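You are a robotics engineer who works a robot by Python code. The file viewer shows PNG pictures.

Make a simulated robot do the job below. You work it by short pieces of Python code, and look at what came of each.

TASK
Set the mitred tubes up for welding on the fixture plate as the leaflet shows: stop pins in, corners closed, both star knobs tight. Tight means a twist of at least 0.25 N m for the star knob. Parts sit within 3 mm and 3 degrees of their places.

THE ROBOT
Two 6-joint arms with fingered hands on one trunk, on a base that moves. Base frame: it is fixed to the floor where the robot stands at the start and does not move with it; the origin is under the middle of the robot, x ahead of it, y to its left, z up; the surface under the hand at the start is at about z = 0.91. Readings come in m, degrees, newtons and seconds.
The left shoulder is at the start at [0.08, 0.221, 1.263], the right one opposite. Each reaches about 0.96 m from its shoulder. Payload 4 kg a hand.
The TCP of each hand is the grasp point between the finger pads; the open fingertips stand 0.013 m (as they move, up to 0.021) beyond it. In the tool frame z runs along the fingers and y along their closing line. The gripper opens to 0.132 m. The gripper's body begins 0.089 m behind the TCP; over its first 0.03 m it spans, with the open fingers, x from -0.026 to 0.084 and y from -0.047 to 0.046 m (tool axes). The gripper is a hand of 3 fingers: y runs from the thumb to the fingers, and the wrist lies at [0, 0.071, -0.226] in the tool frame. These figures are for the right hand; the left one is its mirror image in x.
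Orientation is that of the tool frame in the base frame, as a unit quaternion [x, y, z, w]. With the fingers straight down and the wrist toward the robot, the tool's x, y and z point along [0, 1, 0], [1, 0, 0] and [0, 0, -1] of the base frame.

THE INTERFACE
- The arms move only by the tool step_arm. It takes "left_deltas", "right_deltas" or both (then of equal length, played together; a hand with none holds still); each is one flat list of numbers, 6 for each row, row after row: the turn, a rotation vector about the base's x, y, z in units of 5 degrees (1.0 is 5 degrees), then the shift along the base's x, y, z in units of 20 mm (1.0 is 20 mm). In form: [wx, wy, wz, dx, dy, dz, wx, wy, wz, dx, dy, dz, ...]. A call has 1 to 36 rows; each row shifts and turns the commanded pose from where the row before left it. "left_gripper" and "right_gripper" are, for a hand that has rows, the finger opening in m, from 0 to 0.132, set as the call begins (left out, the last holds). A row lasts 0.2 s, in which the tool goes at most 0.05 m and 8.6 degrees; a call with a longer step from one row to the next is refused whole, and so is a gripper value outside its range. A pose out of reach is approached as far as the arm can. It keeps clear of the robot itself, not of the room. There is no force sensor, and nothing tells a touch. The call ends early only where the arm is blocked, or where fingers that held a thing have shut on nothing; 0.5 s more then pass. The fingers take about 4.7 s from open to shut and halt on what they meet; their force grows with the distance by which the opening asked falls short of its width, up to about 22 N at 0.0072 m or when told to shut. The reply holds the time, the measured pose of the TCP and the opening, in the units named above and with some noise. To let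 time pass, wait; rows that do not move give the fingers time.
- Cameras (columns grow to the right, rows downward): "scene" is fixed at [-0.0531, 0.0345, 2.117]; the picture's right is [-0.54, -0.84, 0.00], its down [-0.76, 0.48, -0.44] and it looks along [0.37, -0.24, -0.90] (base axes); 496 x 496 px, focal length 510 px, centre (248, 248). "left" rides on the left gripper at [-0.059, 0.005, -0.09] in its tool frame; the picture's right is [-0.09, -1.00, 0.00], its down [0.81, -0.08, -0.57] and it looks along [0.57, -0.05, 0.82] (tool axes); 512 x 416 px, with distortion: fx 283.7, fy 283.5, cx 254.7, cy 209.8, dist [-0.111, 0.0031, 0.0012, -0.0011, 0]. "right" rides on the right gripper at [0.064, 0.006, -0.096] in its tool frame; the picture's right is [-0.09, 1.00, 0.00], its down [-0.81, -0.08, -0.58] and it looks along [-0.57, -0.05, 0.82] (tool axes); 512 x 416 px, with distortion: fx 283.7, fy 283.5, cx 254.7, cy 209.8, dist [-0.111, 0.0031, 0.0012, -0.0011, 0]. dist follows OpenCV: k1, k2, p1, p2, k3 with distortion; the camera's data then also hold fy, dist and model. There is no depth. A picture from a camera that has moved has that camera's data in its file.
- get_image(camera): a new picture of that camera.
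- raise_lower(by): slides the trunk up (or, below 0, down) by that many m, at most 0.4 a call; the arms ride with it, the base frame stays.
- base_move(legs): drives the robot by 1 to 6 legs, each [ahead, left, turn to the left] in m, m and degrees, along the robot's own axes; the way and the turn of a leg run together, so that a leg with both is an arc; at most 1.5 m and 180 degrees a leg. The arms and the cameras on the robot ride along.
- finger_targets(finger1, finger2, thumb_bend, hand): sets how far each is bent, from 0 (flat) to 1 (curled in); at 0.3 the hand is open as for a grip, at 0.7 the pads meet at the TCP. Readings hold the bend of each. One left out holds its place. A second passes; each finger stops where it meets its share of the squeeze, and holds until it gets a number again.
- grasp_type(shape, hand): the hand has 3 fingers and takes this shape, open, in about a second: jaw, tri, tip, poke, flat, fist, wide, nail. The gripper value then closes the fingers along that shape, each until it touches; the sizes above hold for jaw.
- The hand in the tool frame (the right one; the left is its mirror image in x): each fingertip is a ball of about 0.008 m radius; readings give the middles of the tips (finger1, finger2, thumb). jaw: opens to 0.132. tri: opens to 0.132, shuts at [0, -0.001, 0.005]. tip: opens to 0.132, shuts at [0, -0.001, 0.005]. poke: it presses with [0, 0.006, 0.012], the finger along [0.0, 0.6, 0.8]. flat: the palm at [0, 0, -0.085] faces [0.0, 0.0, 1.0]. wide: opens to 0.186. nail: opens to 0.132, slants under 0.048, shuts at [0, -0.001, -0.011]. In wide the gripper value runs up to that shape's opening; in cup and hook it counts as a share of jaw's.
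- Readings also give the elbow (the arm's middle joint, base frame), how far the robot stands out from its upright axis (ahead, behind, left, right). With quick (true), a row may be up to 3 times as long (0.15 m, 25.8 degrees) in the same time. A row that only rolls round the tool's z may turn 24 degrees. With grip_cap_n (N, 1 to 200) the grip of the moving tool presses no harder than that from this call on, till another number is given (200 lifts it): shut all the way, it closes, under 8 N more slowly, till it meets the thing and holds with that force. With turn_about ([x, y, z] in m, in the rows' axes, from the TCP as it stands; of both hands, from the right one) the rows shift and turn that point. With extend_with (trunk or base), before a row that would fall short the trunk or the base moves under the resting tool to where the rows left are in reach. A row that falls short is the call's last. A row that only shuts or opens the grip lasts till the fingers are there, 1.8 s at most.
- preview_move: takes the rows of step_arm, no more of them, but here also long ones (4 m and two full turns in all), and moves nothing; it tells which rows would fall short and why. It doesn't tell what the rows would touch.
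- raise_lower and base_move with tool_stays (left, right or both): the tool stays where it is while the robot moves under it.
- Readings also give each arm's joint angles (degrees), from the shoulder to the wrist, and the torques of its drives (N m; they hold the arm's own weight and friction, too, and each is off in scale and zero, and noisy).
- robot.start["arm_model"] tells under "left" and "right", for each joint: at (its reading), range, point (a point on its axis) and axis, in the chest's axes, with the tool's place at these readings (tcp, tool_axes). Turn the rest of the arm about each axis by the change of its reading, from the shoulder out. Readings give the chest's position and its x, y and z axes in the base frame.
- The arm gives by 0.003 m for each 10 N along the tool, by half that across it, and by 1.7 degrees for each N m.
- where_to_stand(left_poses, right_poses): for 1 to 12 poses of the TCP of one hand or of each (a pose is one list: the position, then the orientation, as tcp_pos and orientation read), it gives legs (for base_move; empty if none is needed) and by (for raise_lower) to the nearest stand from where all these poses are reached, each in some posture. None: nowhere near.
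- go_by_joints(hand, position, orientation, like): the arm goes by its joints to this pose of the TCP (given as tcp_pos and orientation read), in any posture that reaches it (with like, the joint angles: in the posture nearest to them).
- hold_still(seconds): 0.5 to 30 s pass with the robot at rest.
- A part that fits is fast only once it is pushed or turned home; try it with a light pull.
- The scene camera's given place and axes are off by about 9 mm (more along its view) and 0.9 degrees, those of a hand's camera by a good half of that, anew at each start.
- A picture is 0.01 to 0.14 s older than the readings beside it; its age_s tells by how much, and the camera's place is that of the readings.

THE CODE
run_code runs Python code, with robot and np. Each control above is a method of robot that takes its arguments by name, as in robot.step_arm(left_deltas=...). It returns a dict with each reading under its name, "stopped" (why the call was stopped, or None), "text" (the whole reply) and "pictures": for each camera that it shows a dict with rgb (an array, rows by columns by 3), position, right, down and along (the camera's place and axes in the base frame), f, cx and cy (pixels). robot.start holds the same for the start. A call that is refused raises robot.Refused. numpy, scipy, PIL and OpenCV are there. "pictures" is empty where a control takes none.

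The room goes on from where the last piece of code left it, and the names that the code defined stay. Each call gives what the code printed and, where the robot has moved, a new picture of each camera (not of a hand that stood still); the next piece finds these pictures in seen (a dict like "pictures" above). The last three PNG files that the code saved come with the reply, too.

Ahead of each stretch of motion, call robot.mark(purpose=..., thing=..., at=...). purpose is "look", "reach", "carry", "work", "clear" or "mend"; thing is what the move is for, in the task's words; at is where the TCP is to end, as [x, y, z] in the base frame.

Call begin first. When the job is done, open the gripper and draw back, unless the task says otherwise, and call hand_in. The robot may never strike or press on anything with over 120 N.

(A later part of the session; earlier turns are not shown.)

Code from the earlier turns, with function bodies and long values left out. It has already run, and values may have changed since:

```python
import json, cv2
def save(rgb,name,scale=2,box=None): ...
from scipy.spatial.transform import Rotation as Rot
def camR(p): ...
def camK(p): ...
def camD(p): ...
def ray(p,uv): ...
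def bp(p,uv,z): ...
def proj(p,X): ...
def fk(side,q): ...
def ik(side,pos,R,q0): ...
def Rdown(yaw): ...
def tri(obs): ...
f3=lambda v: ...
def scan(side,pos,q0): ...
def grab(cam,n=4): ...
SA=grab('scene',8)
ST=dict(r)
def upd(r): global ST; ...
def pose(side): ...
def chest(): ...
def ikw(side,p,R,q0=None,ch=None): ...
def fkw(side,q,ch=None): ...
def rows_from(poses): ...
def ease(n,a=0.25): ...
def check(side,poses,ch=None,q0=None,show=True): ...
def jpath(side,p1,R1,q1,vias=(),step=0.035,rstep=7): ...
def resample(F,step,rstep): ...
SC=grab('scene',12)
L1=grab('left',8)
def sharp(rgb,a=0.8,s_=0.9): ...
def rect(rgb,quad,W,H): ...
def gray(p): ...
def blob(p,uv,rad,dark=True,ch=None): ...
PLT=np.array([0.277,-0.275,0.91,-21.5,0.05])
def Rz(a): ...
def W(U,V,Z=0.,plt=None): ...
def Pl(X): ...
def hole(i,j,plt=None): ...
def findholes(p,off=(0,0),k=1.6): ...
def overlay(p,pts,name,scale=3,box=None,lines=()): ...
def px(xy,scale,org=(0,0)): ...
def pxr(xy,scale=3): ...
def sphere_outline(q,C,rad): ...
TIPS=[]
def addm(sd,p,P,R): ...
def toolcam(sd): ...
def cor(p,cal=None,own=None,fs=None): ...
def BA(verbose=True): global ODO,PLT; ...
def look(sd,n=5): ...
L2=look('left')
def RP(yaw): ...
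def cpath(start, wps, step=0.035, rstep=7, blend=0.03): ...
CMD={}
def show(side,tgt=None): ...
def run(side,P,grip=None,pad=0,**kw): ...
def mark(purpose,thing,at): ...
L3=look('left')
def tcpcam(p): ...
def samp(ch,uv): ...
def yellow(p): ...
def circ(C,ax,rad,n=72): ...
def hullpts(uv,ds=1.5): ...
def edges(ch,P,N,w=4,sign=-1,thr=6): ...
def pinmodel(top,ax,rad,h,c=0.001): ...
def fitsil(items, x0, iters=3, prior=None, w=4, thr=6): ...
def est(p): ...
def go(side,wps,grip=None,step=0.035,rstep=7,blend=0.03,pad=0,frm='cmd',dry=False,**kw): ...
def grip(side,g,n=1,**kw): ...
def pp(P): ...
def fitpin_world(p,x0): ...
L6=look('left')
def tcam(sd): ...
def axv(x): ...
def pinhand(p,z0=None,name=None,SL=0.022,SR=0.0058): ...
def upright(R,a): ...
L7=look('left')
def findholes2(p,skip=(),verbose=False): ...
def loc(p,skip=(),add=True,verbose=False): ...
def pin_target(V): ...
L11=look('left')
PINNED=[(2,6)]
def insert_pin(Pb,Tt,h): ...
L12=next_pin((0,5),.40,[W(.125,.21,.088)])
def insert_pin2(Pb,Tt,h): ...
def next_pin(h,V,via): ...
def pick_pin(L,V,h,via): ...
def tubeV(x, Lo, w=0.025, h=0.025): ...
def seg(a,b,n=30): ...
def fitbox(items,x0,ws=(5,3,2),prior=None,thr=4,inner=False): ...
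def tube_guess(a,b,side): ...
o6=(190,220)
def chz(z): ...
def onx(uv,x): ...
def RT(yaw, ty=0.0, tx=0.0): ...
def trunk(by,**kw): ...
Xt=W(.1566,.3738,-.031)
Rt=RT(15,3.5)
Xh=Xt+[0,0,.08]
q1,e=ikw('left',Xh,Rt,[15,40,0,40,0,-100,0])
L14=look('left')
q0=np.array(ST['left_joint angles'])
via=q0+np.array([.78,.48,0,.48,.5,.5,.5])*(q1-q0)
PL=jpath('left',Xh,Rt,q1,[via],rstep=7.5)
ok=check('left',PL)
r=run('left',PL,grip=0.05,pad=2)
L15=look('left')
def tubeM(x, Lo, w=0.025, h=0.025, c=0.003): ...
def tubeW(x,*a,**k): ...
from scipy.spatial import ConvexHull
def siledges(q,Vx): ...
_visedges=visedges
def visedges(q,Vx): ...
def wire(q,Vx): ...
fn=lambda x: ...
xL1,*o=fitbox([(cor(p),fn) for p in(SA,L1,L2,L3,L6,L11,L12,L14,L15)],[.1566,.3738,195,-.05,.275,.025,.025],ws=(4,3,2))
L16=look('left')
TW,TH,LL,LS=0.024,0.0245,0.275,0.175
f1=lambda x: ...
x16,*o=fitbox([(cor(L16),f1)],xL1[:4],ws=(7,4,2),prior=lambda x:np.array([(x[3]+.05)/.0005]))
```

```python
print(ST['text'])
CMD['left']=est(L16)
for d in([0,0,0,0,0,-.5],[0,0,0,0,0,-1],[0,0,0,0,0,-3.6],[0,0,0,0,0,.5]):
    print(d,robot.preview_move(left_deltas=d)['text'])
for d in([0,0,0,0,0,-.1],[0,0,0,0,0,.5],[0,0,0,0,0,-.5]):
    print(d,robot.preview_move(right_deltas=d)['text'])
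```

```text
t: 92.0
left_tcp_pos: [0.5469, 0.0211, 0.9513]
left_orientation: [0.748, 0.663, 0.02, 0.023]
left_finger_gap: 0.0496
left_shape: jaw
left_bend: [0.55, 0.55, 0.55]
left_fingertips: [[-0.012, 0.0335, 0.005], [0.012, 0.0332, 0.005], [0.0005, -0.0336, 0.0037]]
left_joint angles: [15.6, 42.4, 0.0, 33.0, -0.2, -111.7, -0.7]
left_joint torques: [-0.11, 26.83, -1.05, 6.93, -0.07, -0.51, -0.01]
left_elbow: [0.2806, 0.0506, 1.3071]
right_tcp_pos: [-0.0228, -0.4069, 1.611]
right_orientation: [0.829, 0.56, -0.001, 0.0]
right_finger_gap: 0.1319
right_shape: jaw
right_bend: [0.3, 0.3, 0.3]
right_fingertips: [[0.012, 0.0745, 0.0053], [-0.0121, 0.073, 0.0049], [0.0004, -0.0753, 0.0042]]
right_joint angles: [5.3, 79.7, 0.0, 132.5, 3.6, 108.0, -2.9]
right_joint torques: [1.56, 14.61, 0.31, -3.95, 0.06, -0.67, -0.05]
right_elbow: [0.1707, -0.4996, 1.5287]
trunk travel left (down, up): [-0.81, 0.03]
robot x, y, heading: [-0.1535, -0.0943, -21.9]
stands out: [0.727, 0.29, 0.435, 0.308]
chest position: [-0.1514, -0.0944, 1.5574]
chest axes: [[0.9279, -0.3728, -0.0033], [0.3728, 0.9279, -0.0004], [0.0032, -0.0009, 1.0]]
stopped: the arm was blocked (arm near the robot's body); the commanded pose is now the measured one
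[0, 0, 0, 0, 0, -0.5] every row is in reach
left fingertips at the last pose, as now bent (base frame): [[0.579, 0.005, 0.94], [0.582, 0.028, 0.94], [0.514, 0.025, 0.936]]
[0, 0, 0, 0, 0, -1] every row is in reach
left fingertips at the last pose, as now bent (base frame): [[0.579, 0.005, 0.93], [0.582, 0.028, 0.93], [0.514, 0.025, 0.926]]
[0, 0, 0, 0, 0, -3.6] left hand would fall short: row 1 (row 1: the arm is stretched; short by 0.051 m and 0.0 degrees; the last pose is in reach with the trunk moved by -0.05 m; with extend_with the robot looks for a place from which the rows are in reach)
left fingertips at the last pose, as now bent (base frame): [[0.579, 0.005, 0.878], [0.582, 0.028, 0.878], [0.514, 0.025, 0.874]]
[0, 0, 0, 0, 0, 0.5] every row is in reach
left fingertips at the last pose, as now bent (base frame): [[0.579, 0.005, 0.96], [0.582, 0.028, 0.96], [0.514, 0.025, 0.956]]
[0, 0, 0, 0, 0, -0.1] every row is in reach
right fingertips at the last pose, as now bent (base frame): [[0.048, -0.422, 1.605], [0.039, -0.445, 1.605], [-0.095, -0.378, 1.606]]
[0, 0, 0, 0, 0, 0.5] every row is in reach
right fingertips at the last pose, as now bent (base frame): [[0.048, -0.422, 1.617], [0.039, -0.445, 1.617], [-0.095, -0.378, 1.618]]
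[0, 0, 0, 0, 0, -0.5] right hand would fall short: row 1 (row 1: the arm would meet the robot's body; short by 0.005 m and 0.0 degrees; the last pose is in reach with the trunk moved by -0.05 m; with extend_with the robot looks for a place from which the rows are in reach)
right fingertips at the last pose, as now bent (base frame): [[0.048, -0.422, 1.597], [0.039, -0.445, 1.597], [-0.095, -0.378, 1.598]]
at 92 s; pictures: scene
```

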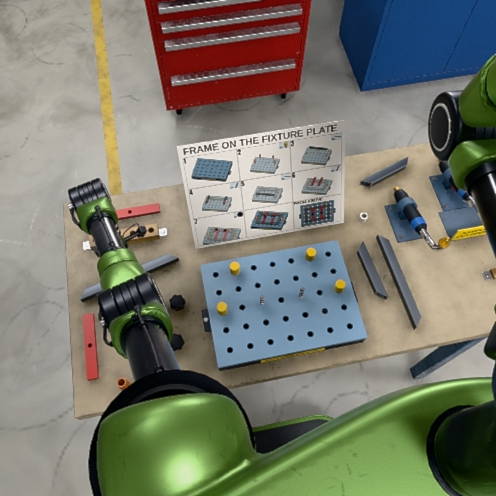

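```python
Xr=W(.17,-.31,.22); Rr=RP(205)
for g in([10,25,0,80,20,-80,140],[10,25,0,80,-20,-80,-140]):
    qr,e=ikw('right',Xr,Rr,g); print(qr,e)
qr,e=ikw('right',Xr,Rr,[10,25,0,80,20,-80,140])
q0=np.array(ST['right_joint angles'])
for t in np.linspace(0,1,11):
    p,R,P=fkw('right',q0+t*(qr-q0)); print(round(t,1),Pl(p),Pl(P[3]),Pl(P[5]))
PR_=jpath('right',Xr,Rr,qr,step=0.043,rstep=7.6); print(len(PR_))
print(robot.preview_move(right_deltas=rows_from(PR_)[:216])['text'])
```

```text
[ 14.6662  22.6447   0.      95.7722  24.4368 -86.0432 145.5147] 8.326672684688674e-16
[  14.6663   22.6447    0.       95.7723   24.4368  -86.0432 -214.4853] 6.004449063730082e-16
0.0 [-0.2212 -0.2331  0.7019] [-0.0014 -0.2479  0.6181] [-0.1509 -0.2332  0.9276]
0.1 [-0.2755 -0.2635  0.7495] [-0.0068 -0.2534  0.5809] [-0.104  -0.2423  0.9108]
0.2 [-0.2852 -0.2958  0.8351] [-0.016  -0.2583  0.5443] [-0.0583 -0.2528  0.8857]
0.3 [-0.2301 -0.3293  0.9275] [-0.0288 -0.2624  0.5088] [-0.0154 -0.2644  0.8526]
0.4 [-0.1112 -0.3621  0.9864] [-0.045  -0.2656  0.4746] [ 0.0235 -0.2768  0.8116]
0.5 [ 0.0462 -0.3898  0.9773] [-0.0645 -0.2676  0.4422] [ 0.0569 -0.2896  0.7634]
0.6 [ 0.1998 -0.4067  0.8861] [-0.087  -0.2684  0.4118] [ 0.0837 -0.3022  0.7086]
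0.7 [ 0.3059 -0.4072  0.7257] [-0.1124 -0.2679  0.3837] [ 0.1028 -0.3142  0.6482]
0.8 [ 0.3352 -0.3886  0.5321] [-0.1402 -0.2659  0.3583] [ 0.1133 -0.3248  0.5834]
0.9 [ 0.283  -0.3536  0.3507] [-0.1702 -0.2625  0.3357] [ 0.1145 -0.3336  0.5154]
1.0 [ 0.17 -0.31  0.22] [-0.2021 -0.2576  0.3162] [ 0.1059 -0.3398  0.4457]
50
right hand would fall short: row 1, 2, 3, 4, 5, 6, 7, 8, 9, 10 (row 1: the arm would meet the robot's body; short by 0.003 m and 1.0 degrees; another posture of the arm reaches the last pose; with extend_with the robot looks for a place from which the rows are in reach)
right fingertips at the last pose, as now bent (base frame): [[0.372, -0.793, 1.427], [0.378, -0.779, 1.408], [0.491, -0.732, 1.494]]
at 92 s; pictures: scene
```

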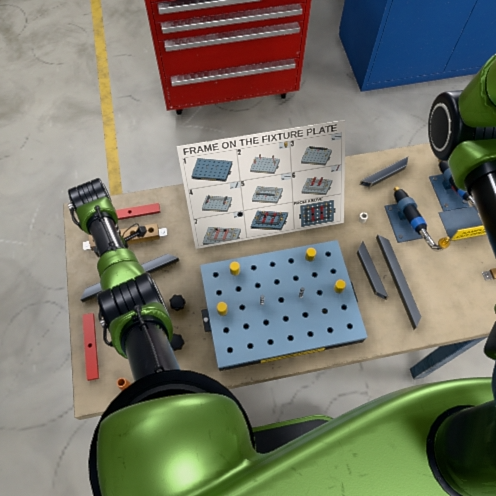

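```python
v1=np.array([6,66,0,115,5,104,0.]); v2=np.array([9,35,0,108,10,55,35.]); v3=np.array([11,22,0,104,13,15,65.])
def dev(qa,qb,side='right'):
    P=np.array([fkw(side,qa+t*(qb-qa))[0] for t in np.linspace(0,1,21)]); d=P[-1]-P[0]; d/=np.linalg.norm(d)
    return np.linalg.norm(np.cross(P-P[0],d),axis=1).max(),np.array([Pl(p) for p in P[::4]])
print(dev(v2,qr)[0],*dev(v3,qr))
p3,R3,_=fkw('right',v3)
PR_=jpath('right',p3,R3,v3,[v1,v2],step=0.043,rstep=7.6); check('right',PR_); print(np.array([Pl(p) for p,_ in PR_])[::3])
print(robot.preview_move(right_deltas=rows_from(PR_)[:216])['text'])
```

```text
0.2774414172827045 0.14173903140205407 [[ 0.1877 -0.427   0.6615]
 [ 0.2687 -0.4354  0.5766]
 [ 0.3097 -0.4223  0.4679]
 [ 0.3027 -0.3914  0.3582]
 [ 0.2515 -0.3506  0.2702]
 [ 0.17   -0.31    0.22  ]]
right n 28 err 0.0000 margins [ 96.  45.  15. 151.   6. 107.] qend [ 11.  22.   0. 104.  13.  15.  65.] elbow zmin 1.22
[[-0.2156 -0.2328  0.7012]
 [-0.205  -0.2359  0.7118]
 [-0.1777 -0.2454  0.7277]
 [-0.1634 -0.2665  0.7299]
 [-0.1475 -0.2939  0.7538]
 [-0.1053 -0.3254  0.7808]
 [-0.0337 -0.3589  0.7891]
 [ 0.0565 -0.3913  0.7636]
 [ 0.1397 -0.4157  0.7094]
 [ 0.182  -0.4258  0.668 ]]
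every row is in reach
right fingertips at the last pose, as now bent (base frame): [[0.208, -0.753, 1.552], [0.22, -0.768, 1.536], [0.342, -0.717, 1.607]]
at 92 s; pictures: scene
```

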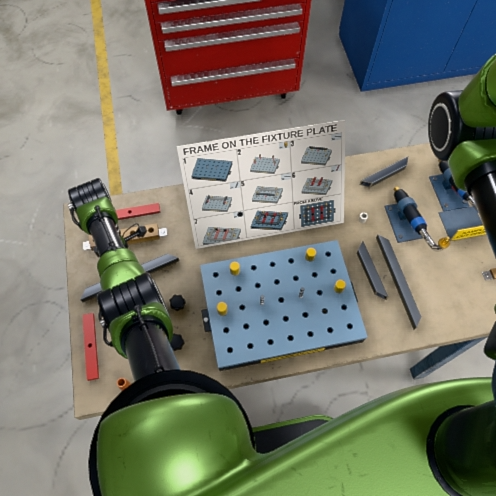

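```python
mark('reach','short tube',Xr)
r=run('right',PR_,grip=0.05)
if not r['stopped']:
    r=upd(robot.go_by_joints(hand='right',position=[float(x) for x in Xr],orientation=[float(x) for x in Rot.from_matrix(Rr).as_quat()],like=[float(x) for x in qr]))
    CMD['right']=(Xr,Rr); show('right',Xr); show('left',CMD['left'][0]); print(r['chest position'])
```

```text
right t=98.9 plate-pos [ 0.1834 -0.4297  0.663 ] yaw 220.2 tilt [ 12.2 -41.7] gap 0.0506 q [ 11.  21.   0. 106.  13.  14.  65.] err(mm) [-4.3 -2.7  1.6] tau [1.69, 13.78, 0.28, 6.46, -0.24, 0.26, -0.09]
right t=102.1 plate-pos [ 0.17   -0.3085  0.2196] yaw 205.2 tilt [0.  0.1] gap 0.0505 q [ 15.  22.   0.  97.  25. -86. 146.] err(mm) [ 0.   1.5 -0.4] tau [1.7, 14.93, 0.44, 6.17, 0.38, 0.17, -0.03]
left t=102.1 plate-pos [0.1564 0.3748 0.0423] yaw 14.7 tilt [3.5 0.8] gap 0.0496 q [  16.   42.    0.   33.   -0. -112.   -1.] err(mm) [-0.9  0.5  1.1] tau [-0.29, 26.07, -1.53, 6.47, -0.13, -0.52, -0.01]
[-0.1516, -0.0947, 1.5577]
at 102 s; pictures: scene, right
```

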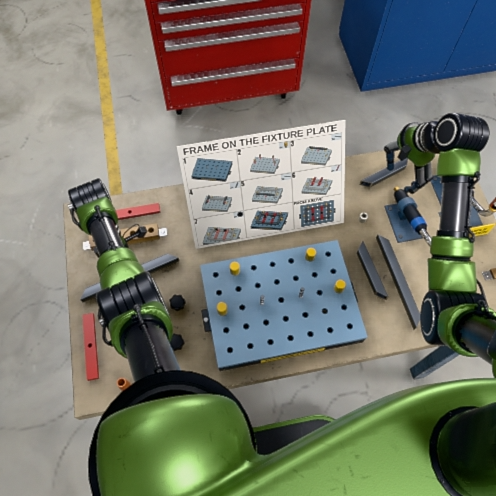

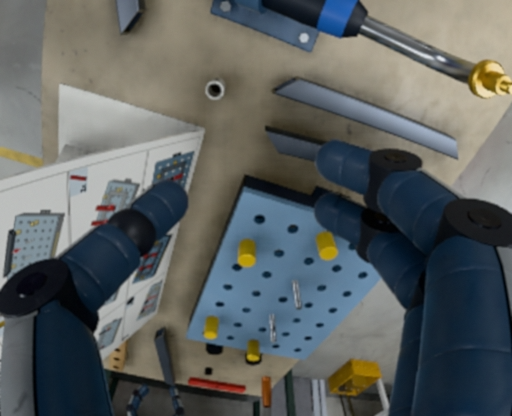

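```python
R1=look('right'); loc(R1,skip=PINNED)
for nm,a_,b_ in(('torch tip',(1340,718),(506,85)),('collar',(1332,730),(488,78)),('blue ring',(1250,668),(337,15)),('white top',(1092,648),(215,89))):
    print(nm,Pl(tri([(cor(SC),px(a_,3)),(cor(R1),b_)])))
save(R1['rgb'],'a.png',3); print(R1['tips'])
```

```text
13 holes rms 0.07 own [ 0.4   0.12 -0.01] [ 4.2 -0.1 -0.2] pos [ 0.1666 -0.3094  0.2188] yaw 205.19 tilt [ 0.07 -0.22]
torch tip [ 0.0243 -0.3997  0.1359]
collar [ 0.0235 -0.4002  0.1158]
blue ring [ 0.1247 -0.3944  0.0385]
white top [ 0.2046 -0.2867 -0.0275]
[[ 0.0126  0.0327  0.005 ]
 [-0.0124  0.0328  0.0047]
 [ 0.0001 -0.0342  0.0042]]
at 102 s; pictures: a.png
```

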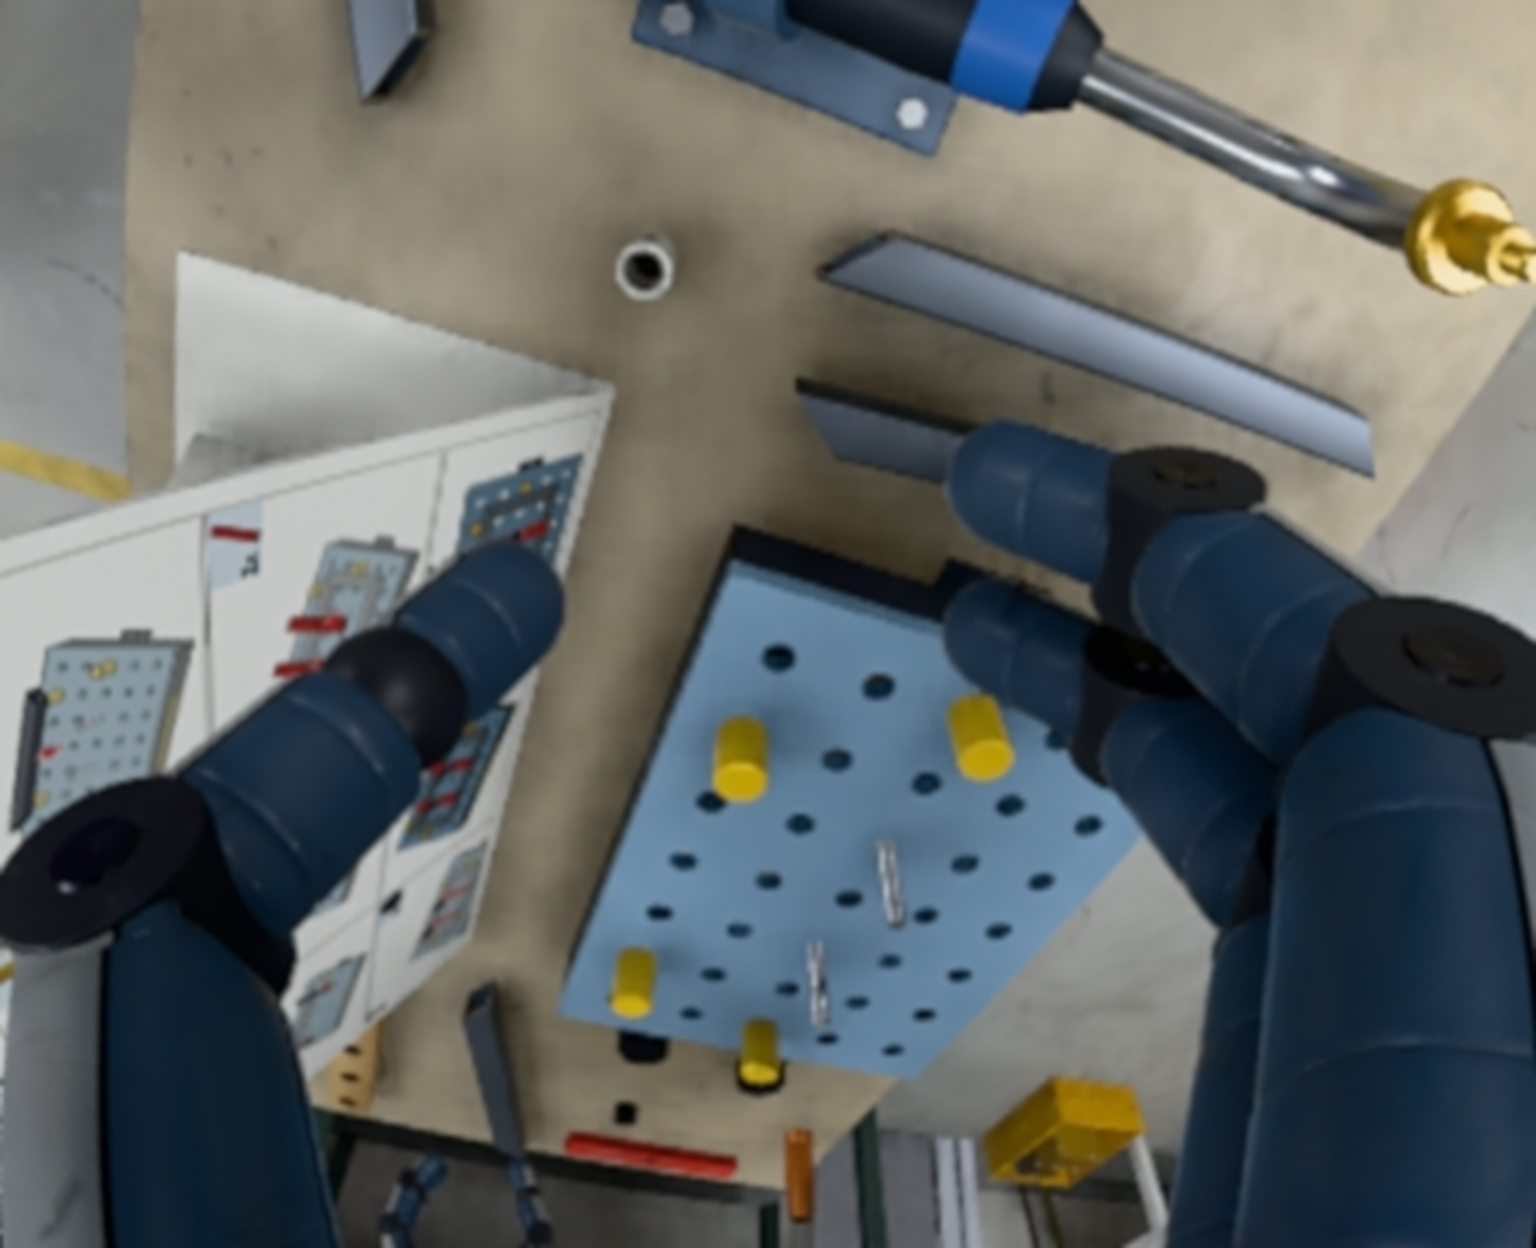

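```python
TIPS.append(('right',R1['tips'],px([(1013,487),(1003,635),(503,603)],3),1.5))
L15['pts']={'bar1':px((24,67),3),'rh4':None}; del L15['pts']['rh4']
mark('reach','long tube',Xt)
r=trunk(-0.0725); assert not r['stopped']
L16=look('left'); print(pp(est(L16))); R2=look('right'); loc(R2,skip=PINNED)
x16,*o=fitbox([(cor(L16),lambda x:f1([*x,-.05]))],xL1[:3],ws=(7,4,2)); print(x16,o)
assert np.abs(x16[:2]-Pl(est(L16)[0])[:2]).max()<0.005
grip('left',0.0)
L17=look('left'); print(pp(est(L17)))
```

```text
left t=103.7 plate-pos [ 0.1564  0.3733 -0.0296] yaw 14.7 tilt [3.5 0.8] gap 0.0496 q [  16.   42.    0.   33.   -0. -112.   -1.] err(mm) [-0.9 -1.1  1.7] tau [-0.34, 27.54, -0.53, 6.02, -0.11, -0.47, 0.07]
right t=103.7 plate-pos [ 0.1698 -0.3094  0.1484] yaw 205.2 tilt [-0.1  0.1] gap 0.0505 q [ 15.  22.   0.  97.  25. -87. 146.] err(mm) [-0.2  0.6  0.9] tau [1.23, 14.55, 0.32, 6.08, 0.32, 0.33, -0.09]
chest 1.5577 [-0.1515, -0.0948, 1.4847] [-0.738, 0.102]
pos [ 0.1566  0.3729 -0.0281] yaw 14.74 tilt [3.52 0.87]
19 holes rms 0.08 own [0.29 0.09 0.11] [ 3.5 -0.4  0.6] pos [ 0.1671 -0.3096  0.1476] yaw 205.17 tilt [ 0.01 -0.13]
[  0.156    0.3758 194.6616] [0.46, 113, array([0.0001, 0.0002, 0.0416])]
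left t=105.8 plate-pos [ 0.1572  0.3731 -0.0301] yaw 14.7 tilt [3.5 0.8] gap 0.0217 q [  16.   42.    0.   33.   -0. -112.   -1.] err(mm) [-0.1 -1.2  1.2] tau [-0.1, 28.84, -0.45, 6.83, -0.23, -0.53, -0.03]
[[-0.0115, 0.018, 0.0051], [0.0117, 0.0181, 0.0048], [-0.0002, -0.0181, 0.0029]]
pos [ 0.1579  0.3743 -0.0299] yaw 14.69 tilt [3.61 0.75]
at 106 s; pictures: scene, right, left
```

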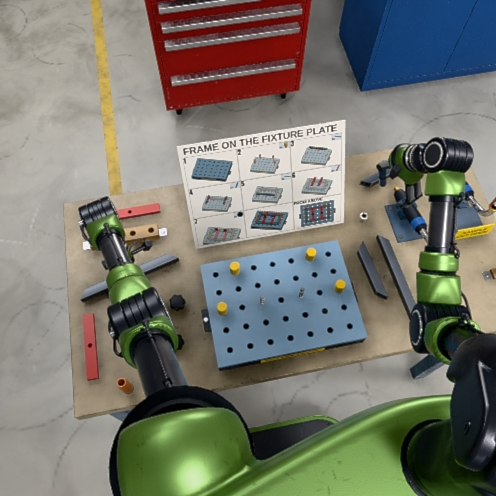

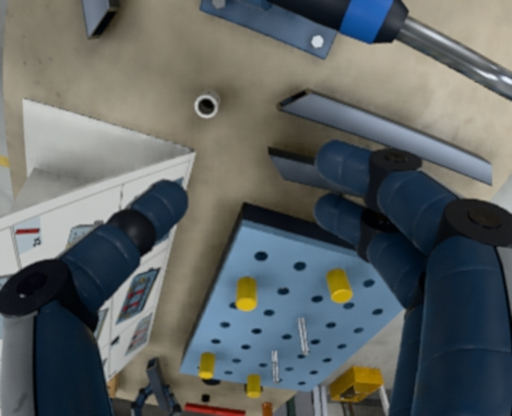

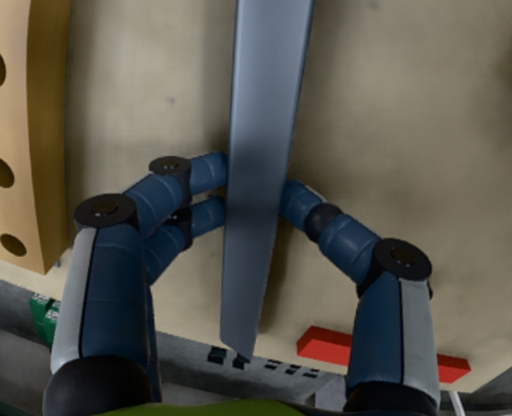

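```python
mark('carry','long tube',W(.076,0,.02))
r=trunk(0.095); assert not r['stopped']
L18=look('left'); R3_=look('right'); loc(R3_,skip=PINNED); print(pp(est(L18)))
def fingermask(p):
    T=tcam(p['cam']); m=np.zeros(p['rgb'].shape[:2],np.uint8)
    for t in p['tips']:
        sg=np.sign(t[1]); a=abs(t[1])
        ch=[(t,.009),(np.array([t[0],sg*(.018+.85*a),-.012]),.012),(np.array([t[0],sg*(.037+.45*a),-.046]),.015),(np.array([t[0],sg*.03,-.09]),.015)]
        for (A,ra),(B,rb) in zip(ch[:-1],ch[1:]):
            for u in np.linspace(0,1,6):
                o=sphere_outline(T,A*(1-u)+B*u,ra*(1-u)+rb*u)
                if o.min()>-5e3: cv2.fillPoly(m,[np.int32(o)],1)
    return m
def tubeT(x,Lo,sgn):
    # in tool frame: centre x[:3], rotation vector x[3:6] (deg); sgn=+1: outer side toward tool +y
    B=np.array([[0,sgn,0],[sgn,0,0],[0,0,-1.]]).T
    R=Rot.from_rotvec(np.radians(x[3:6])).as_matrix()@B
    return (tubeM(None,Lo,TW,TH)-[0,0,TH/2])@R.T+x[:3],R
def tubehand(p,x0,Lo,sgn,name=None,sig=(.002,.003,.001,2,3,3)):
    q=dict(tcam(p['cam'])); q['rgb']=p['rgb']; q['mask']=fingermask(p); f=lambda x:tubeT(x,Lo,sgn)[0]
    x,*o=fitbox([(q,f)],x0,ws=(7,4,2.5),prior=lambda x:np.tile((x-x0)/np.array(sig)*.2,4)); print('in hand',x,o)
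    if name: overlay(p,[],name,3,lines=wire(q,f(x)))
    return x
def rel(P,xw,sgn):
    C=W(xw[0],xw[1],xw[3]+TH/2); Rw=Rz(PLT[3]+xw[2]); B=np.array([[0,sgn,0],[sgn,0,0],[0,0,-1.]]).T
    return np.r_[(C-P[0])@P[1],np.degrees(Rot.from_matrix(P[1].T@Rw@B.T).as_rotvec())]
x0=rel(est(L17),[.1565,.375,194.7,-.05],-1); print(x0)
xa=tubehand(L17,x0,LL,-1); xb=tubehand(L18,x0,LL,-1,'a.png')
print('stud tops',Pl(tri([(cor(R1),px((896,922),3)),(cor(L7),px((1279,27),3)),(cor(SC),px((676,412),6,o6))])))
```

```text
left t=107.5 plate-pos [0.1561 0.374  0.0648] yaw 14.7 tilt [3.4 0.7] gap 0.0217 q [  16.   42.    0.   33.   -0. -112.   -1.] err(mm) [-1.2 -0.4  1.1] tau [-0.12, 30.64, -0.34, 7.25, -0.15, -0.63, 0.06]
right t=107.5 plate-pos [ 0.1694 -0.3104  0.2422] yaw 205.2 tilt [-0.2  0.2] gap 0.0505 q [ 15.  22.   0.  97.  25. -86. 146.] err(mm) [-0.6 -0.4 -0.3] tau [1.14, 14.77, 0.21, 6.12, 0.26, 0.26, -0.04]
chest 1.4846 [-0.1511, -0.0951, 1.5808] [-0.833, 0.007]
7 holes rms 0.07 own [0.2  0.19 0.03] [ 4.3 -1.3  1.1] pos [ 0.166  -0.3103  0.2405] yaw 205.19 tilt [-0.08  0.05]
pos [0.1568 0.3741 0.0648] yaw 14.61 tilt [3.45 0.73]
[ 0.0011 -0.0017  0.0077  3.6808  0.1936 -0.017 ]
in hand [-0.014   0.0003  0.009   1.0205  4.6264  0.3502] [0.3, 128, array([0.0012, 0.0001, 0.0003, 0.8877, 0.3325, 0.0532])]
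in hand [-0.0089  0.0005  0.0027  3.1987  0.0549  0.2921] [0.15, 120, array([0.0009, 0.0002, 0.0002, 1.1825, 0.2062, 0.0264])]
stud tops [ 0.0006 -0.0503  0.0512]
at 107 s; pictures: scene, right, left, a.png
```

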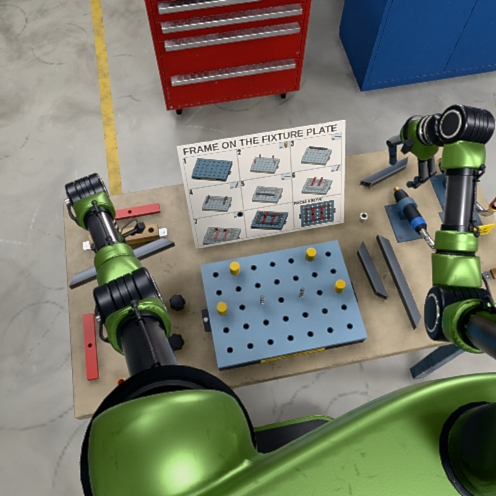

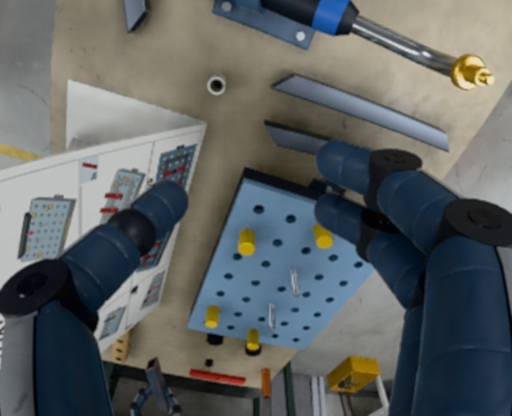

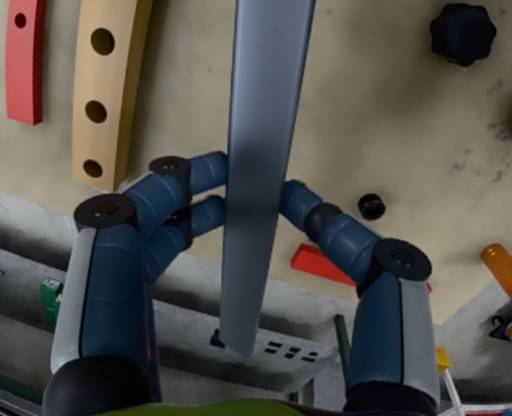

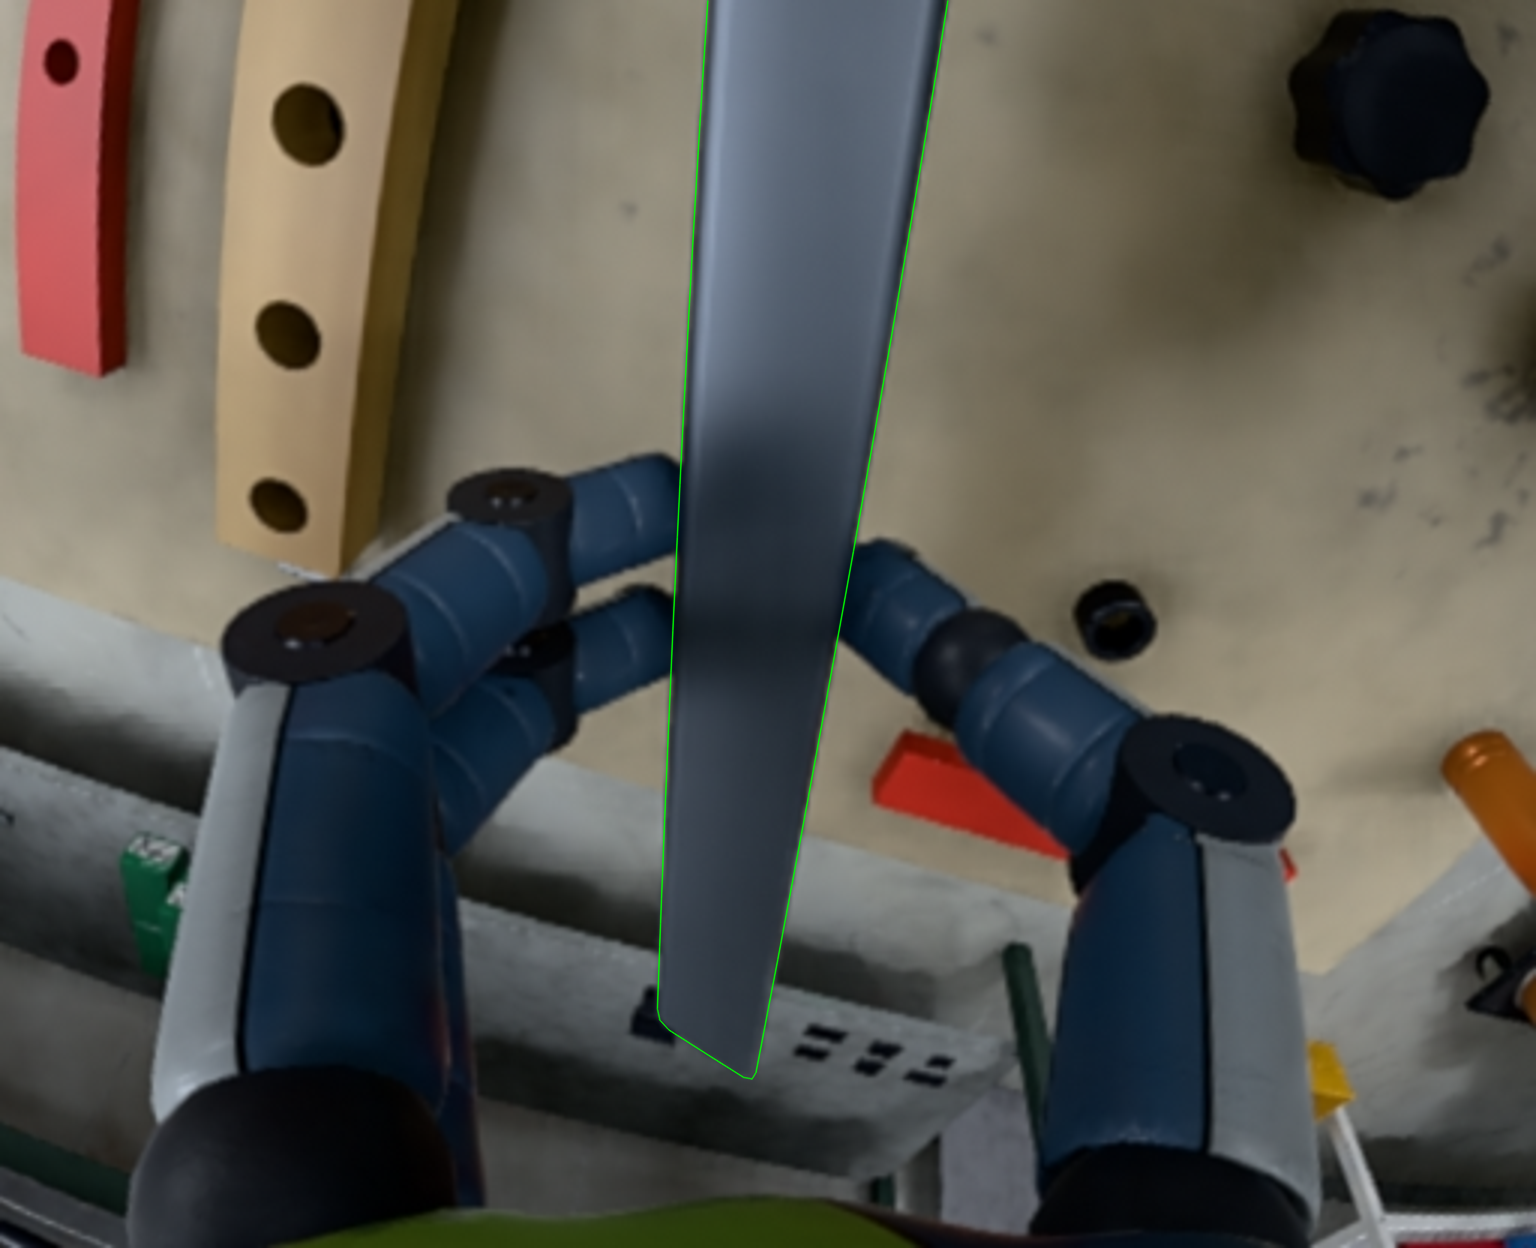

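```python
TW=TH=0.025
x0=rel(est(L17),[.1565,.375,194.7,-.05],-1); x0[1]=0
xb=tubehand(L18,x0,LL,-1,sig=(.0003,.003,.0003,1,1,3))
def leafdist(X):
    X=Pl(X); n=np.array([-.82,0,.572]); d=(X-[.2,0,-.05])@n; side=np.maximum(X[:,1]-.195,-.235-X[:,1]); top=X[:,2]-.225
    return np.where((side>0)|(top>0),np.hypot(np.maximum(d,0),np.maximum(side,top)),d).min()
def spline(side,K,step=.035,rstep=7,ty=0.,tx=0.):
    # K rows: U,V,Z,yaw[,ty,tx]; starts at the commanded pose
    from scipy.interpolate import PchipInterpolator
    K=np.array([list(k)+[ty,tx][len(k)-4:] for k in K],float); d=np.diff(K,axis=0)
    c=np.r_[0,np.cumsum(np.hypot(np.linalg.norm(d[:,:3],axis=1)/step,np.linalg.norm(d[:,3:],axis=1)/rstep))]
    I=PchipInterpolator(c/c[-1],K); T=np.linspace(0,1,301); F=[(W(*k[:3]),RT(*k[3:])) for k in I(T)]
    p0,Ra=CMD[side]; dp=p0-F[0][0]; r0=Rot.from_matrix(Ra@F[0][1].T).as_rotvec()
    assert np.linalg.norm(dp)<.01 and np.linalg.norm(r0)<.1,(dp,r0)
    return resample([(p+dp*(1-t),Rot.from_rotvec(r0*(1-t)).as_matrix()@R) for t,(p,R) in zip(T,F)],step,rstep)
CMD['left']=(W(.1568,.3741,.0645),RT(14.68,3.55))
PL=spline('left',[(.157,.374,.0645,374.7),(.17,.35,.07,325),(.13,.28,.09,270),(.085,.13,.095,220),(.066,.015,.085,183),(.067,0,.06,180),(.069,0,.028,180)],ty=3.5,step=.025,rstep=6.5)
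ok=check('left',PL); Vt=tubeT(xb,LL,-1)[0]
print([round(leafdist(p+Vt@R.T),3) for p,R in PL[::2]]); print([round(Pl(p+Vt@R.T)[:,2].min(),3) for p,R in PL[::2]])
print(robot.preview_move(left_deltas=rows_from(PL)[:216])['text'])
```

```text
in hand [ 0.001   0.0002  0.0074  3.4784 -0.2172  0.2821] [0.13, 121, array([0.0003, 0.0001, 0.0002, 0.8242, 0.1029, 0.0246])]
left n 36 err 0.0000 margins [ 76.  74.  22. 127.   5.  27.] qend [ -31.   11.    0.   77.  -21.  -57. -142.] elbow zmin 1.21
[np.float64(0.084), np.float64(0.087), np.float64(0.094), np.float64(0.102), np.float64(0.117), np.float64(0.137), np.float64(0.16), np.float64(0.173), np.float64(0.127), np.float64(0.081), np.float64(0.041), np.float64(0.046), np.float64(0.071), np.float64(0.099), np.float64(0.128), np.float64(0.155), np.float64(0.157), np.float64(0.141), np.float64(0.132)]
[np.float64(0.044), np.float64(0.044), np.float64(0.045), np.float64(0.045), np.float64(0.047), np.float64(0.049), np.float64(0.053), np.float64(0.059), np.float64(0.065), np.float64(0.07), np.float64(0.072), np.float64(0.073), np.float64(0.075), np.float64(0.075), np.float64(0.073), np.float64(0.068), np.float64(0.048), np.float64(0.022), np.float64(0.008)]
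every row is in reach
left fingertips at the last pose, as now bent (base frame): [[0.315, -0.277, 0.934], [0.306, -0.299, 0.934], [0.344, -0.302, 0.934]]
at 107 s; pictures: scene
```

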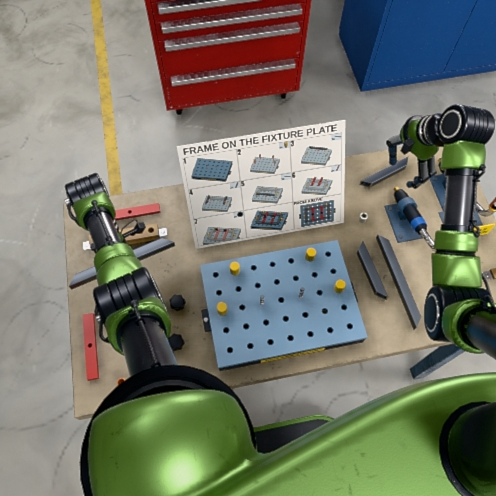

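```python
r=run('left',PL,pad=2)
L19=look('left'); P19=loc(L19,skip=PINNED); R4=look('right'); loc(R4,skip=PINNED,add=False); S2_=look('scene',6); S2_['own']=SC['own']
BA(False); P19=est(L19); print(pp(P19))
xc=tubehand(L19,xb,LL,-1,sig=(.0003,.003,.0003,1,1,3))
def tube6(x,Lo):
    # plate frame: centre, heading of outer normal, roll about length, pitch
    R=Rz(x[3])@Rot.from_rotvec(np.radians([x[5],x[4],0])).as_matrix()
    return PLT[:3]+((tubeM(None,Lo,TW,TH)-[0,0,TH/2])@R.T+x[:3])@Rz(PLT[3]).T
def hand2plate(P,x,Lo,sgn):
    R=Rz(PLT[3]).T@P[1]@tubeT(x,Lo,sgn)[1]; yaw=np.degrees(np.arctan2(R[1,0],R[0,0])); v=np.degrees(Rot.from_matrix(Rz(-yaw)@R).as_rotvec())
    return np.r_[Pl(P[0]+P[1]@x[:3]),yaw,v[1],v[0]]
def cm(p):
    q=cor(p)
    if 'tips' in p: q['mask']=fingermask(p)
    return q
y0=hand2plate(P19,xc,LL,-1); print(y0)
loc(R4,skip=PINNED,add=False)
f=lambda x:tube6(x,x[6])
y,*o=fitbox([(cm(p),f) for p in(L19,R4,S2_)],np.r_[y0,LL],ws=(3,2),prior=lambda x:np.array([(x[4]-y0[4])/2.])); print(y,o)
overlay(S2_,[],'a.png',6,(195,220,380,340),lines=wire(cor(S2_),f(y)));overlay(R4,[],'b.png',6,(170,160,370,380),lines=wire(cor(R4),f(y)));overlay(L19,[],'c.png',3,lines=wire(cor(L19),f(y)));
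```

```text
left t=116.3 plate-pos [0.0689 0.     0.0277] yaw 180.3 tilt [-3.8  0.2] gap 0.0216 q [ -31.   11.    0.   77.  -22.  -58. -142.] err(mm) [-0.1  0.  -0.3] tau [-0.58, 19.81, -0.56, 9.37, -0.49, 0.25, 0.01]
3 holes rms 0.05 own [-0.01 -0.    0.02] [ 0.1 -1.   1.8] pos [ 0.0676 -0.0006  0.0277] yaw 180.30 tilt [-3.73  0.38]
12 holes rms 0.06 own [ 0.3   0.13 -0.03] [ 3.1 -0.5  0.7] pos [ 0.1671 -0.3107  0.2408] yaw 205.20 tilt [-0.11 -0.07]
PLT [  0.2646  -0.2695   0.9103 -21.4625   0.05  ] sd [0.0004 0.0004 0.0006 0.0568] odo [ 0.0003  0.002  -0.0031] fs [-0.0029  0.0006 -0.0011]
scene [-0.34  0.35  0.13] [-5.5  4.1 -6.7] sd [0.16 0.15 0.13] [2.2 2.7 5.7]
left [ 0.02  0.39 -0.03] [ -0.1   1.5 -21.2] sd [0.06 0.06 0.06] [0.4 0.4 0.6]
right [ 0.14  0.52 -0.08] [0.3 1.1 7.1] sd [0.08 0.1  0.09] [0.4 0.4 0.9]
rms [0.12, 0.46, 0.1, 0.1, 0.08, 0.36, 0.35, 0.05, 0.08, 0.08, 0.07, 0.05, 0.08, 0.06, 0.06, 0.06, 0.07, 0.08, 0.07, 0.11, 0.1, 0.09, 0.13, 1.69, 1.5, 1.85, 2.02]
own last [0.04 0.05 0.03] [-0.1 -1.1  1.2]
pos [ 0.0666 -0.0009  0.0275] yaw 180.18 tilt [-3.68  0.45]
in hand [ 0.001  -0.      0.0072 -3.7199  0.6273 -0.0728] [0.2, 129, array([0.0003, 0.    , 0.0003, 0.3026, 0.1568, 0.0335])]
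[ 0.0662 -0.0018  0.0203  0.264   7.4057 -0.1544]
15 holes rms 0.06 own [ 0.04  0.01 -0.07] [ 0.5 -0.1  0.3] pos [ 0.1679 -0.3104  0.241 ] yaw 205.01 tilt [-0.08  0.22]
[ 0.0672 -0.0011  0.0197  0.3299  0.9635 -0.7313  0.2692] [0.35, 285, array([0.0001, 0.0003, 0.0001, 0.0335, 0.5831, 0.093 , 0.0006])]
at 116 s; pictures: scene, left, a.png, b.png, c.png
```

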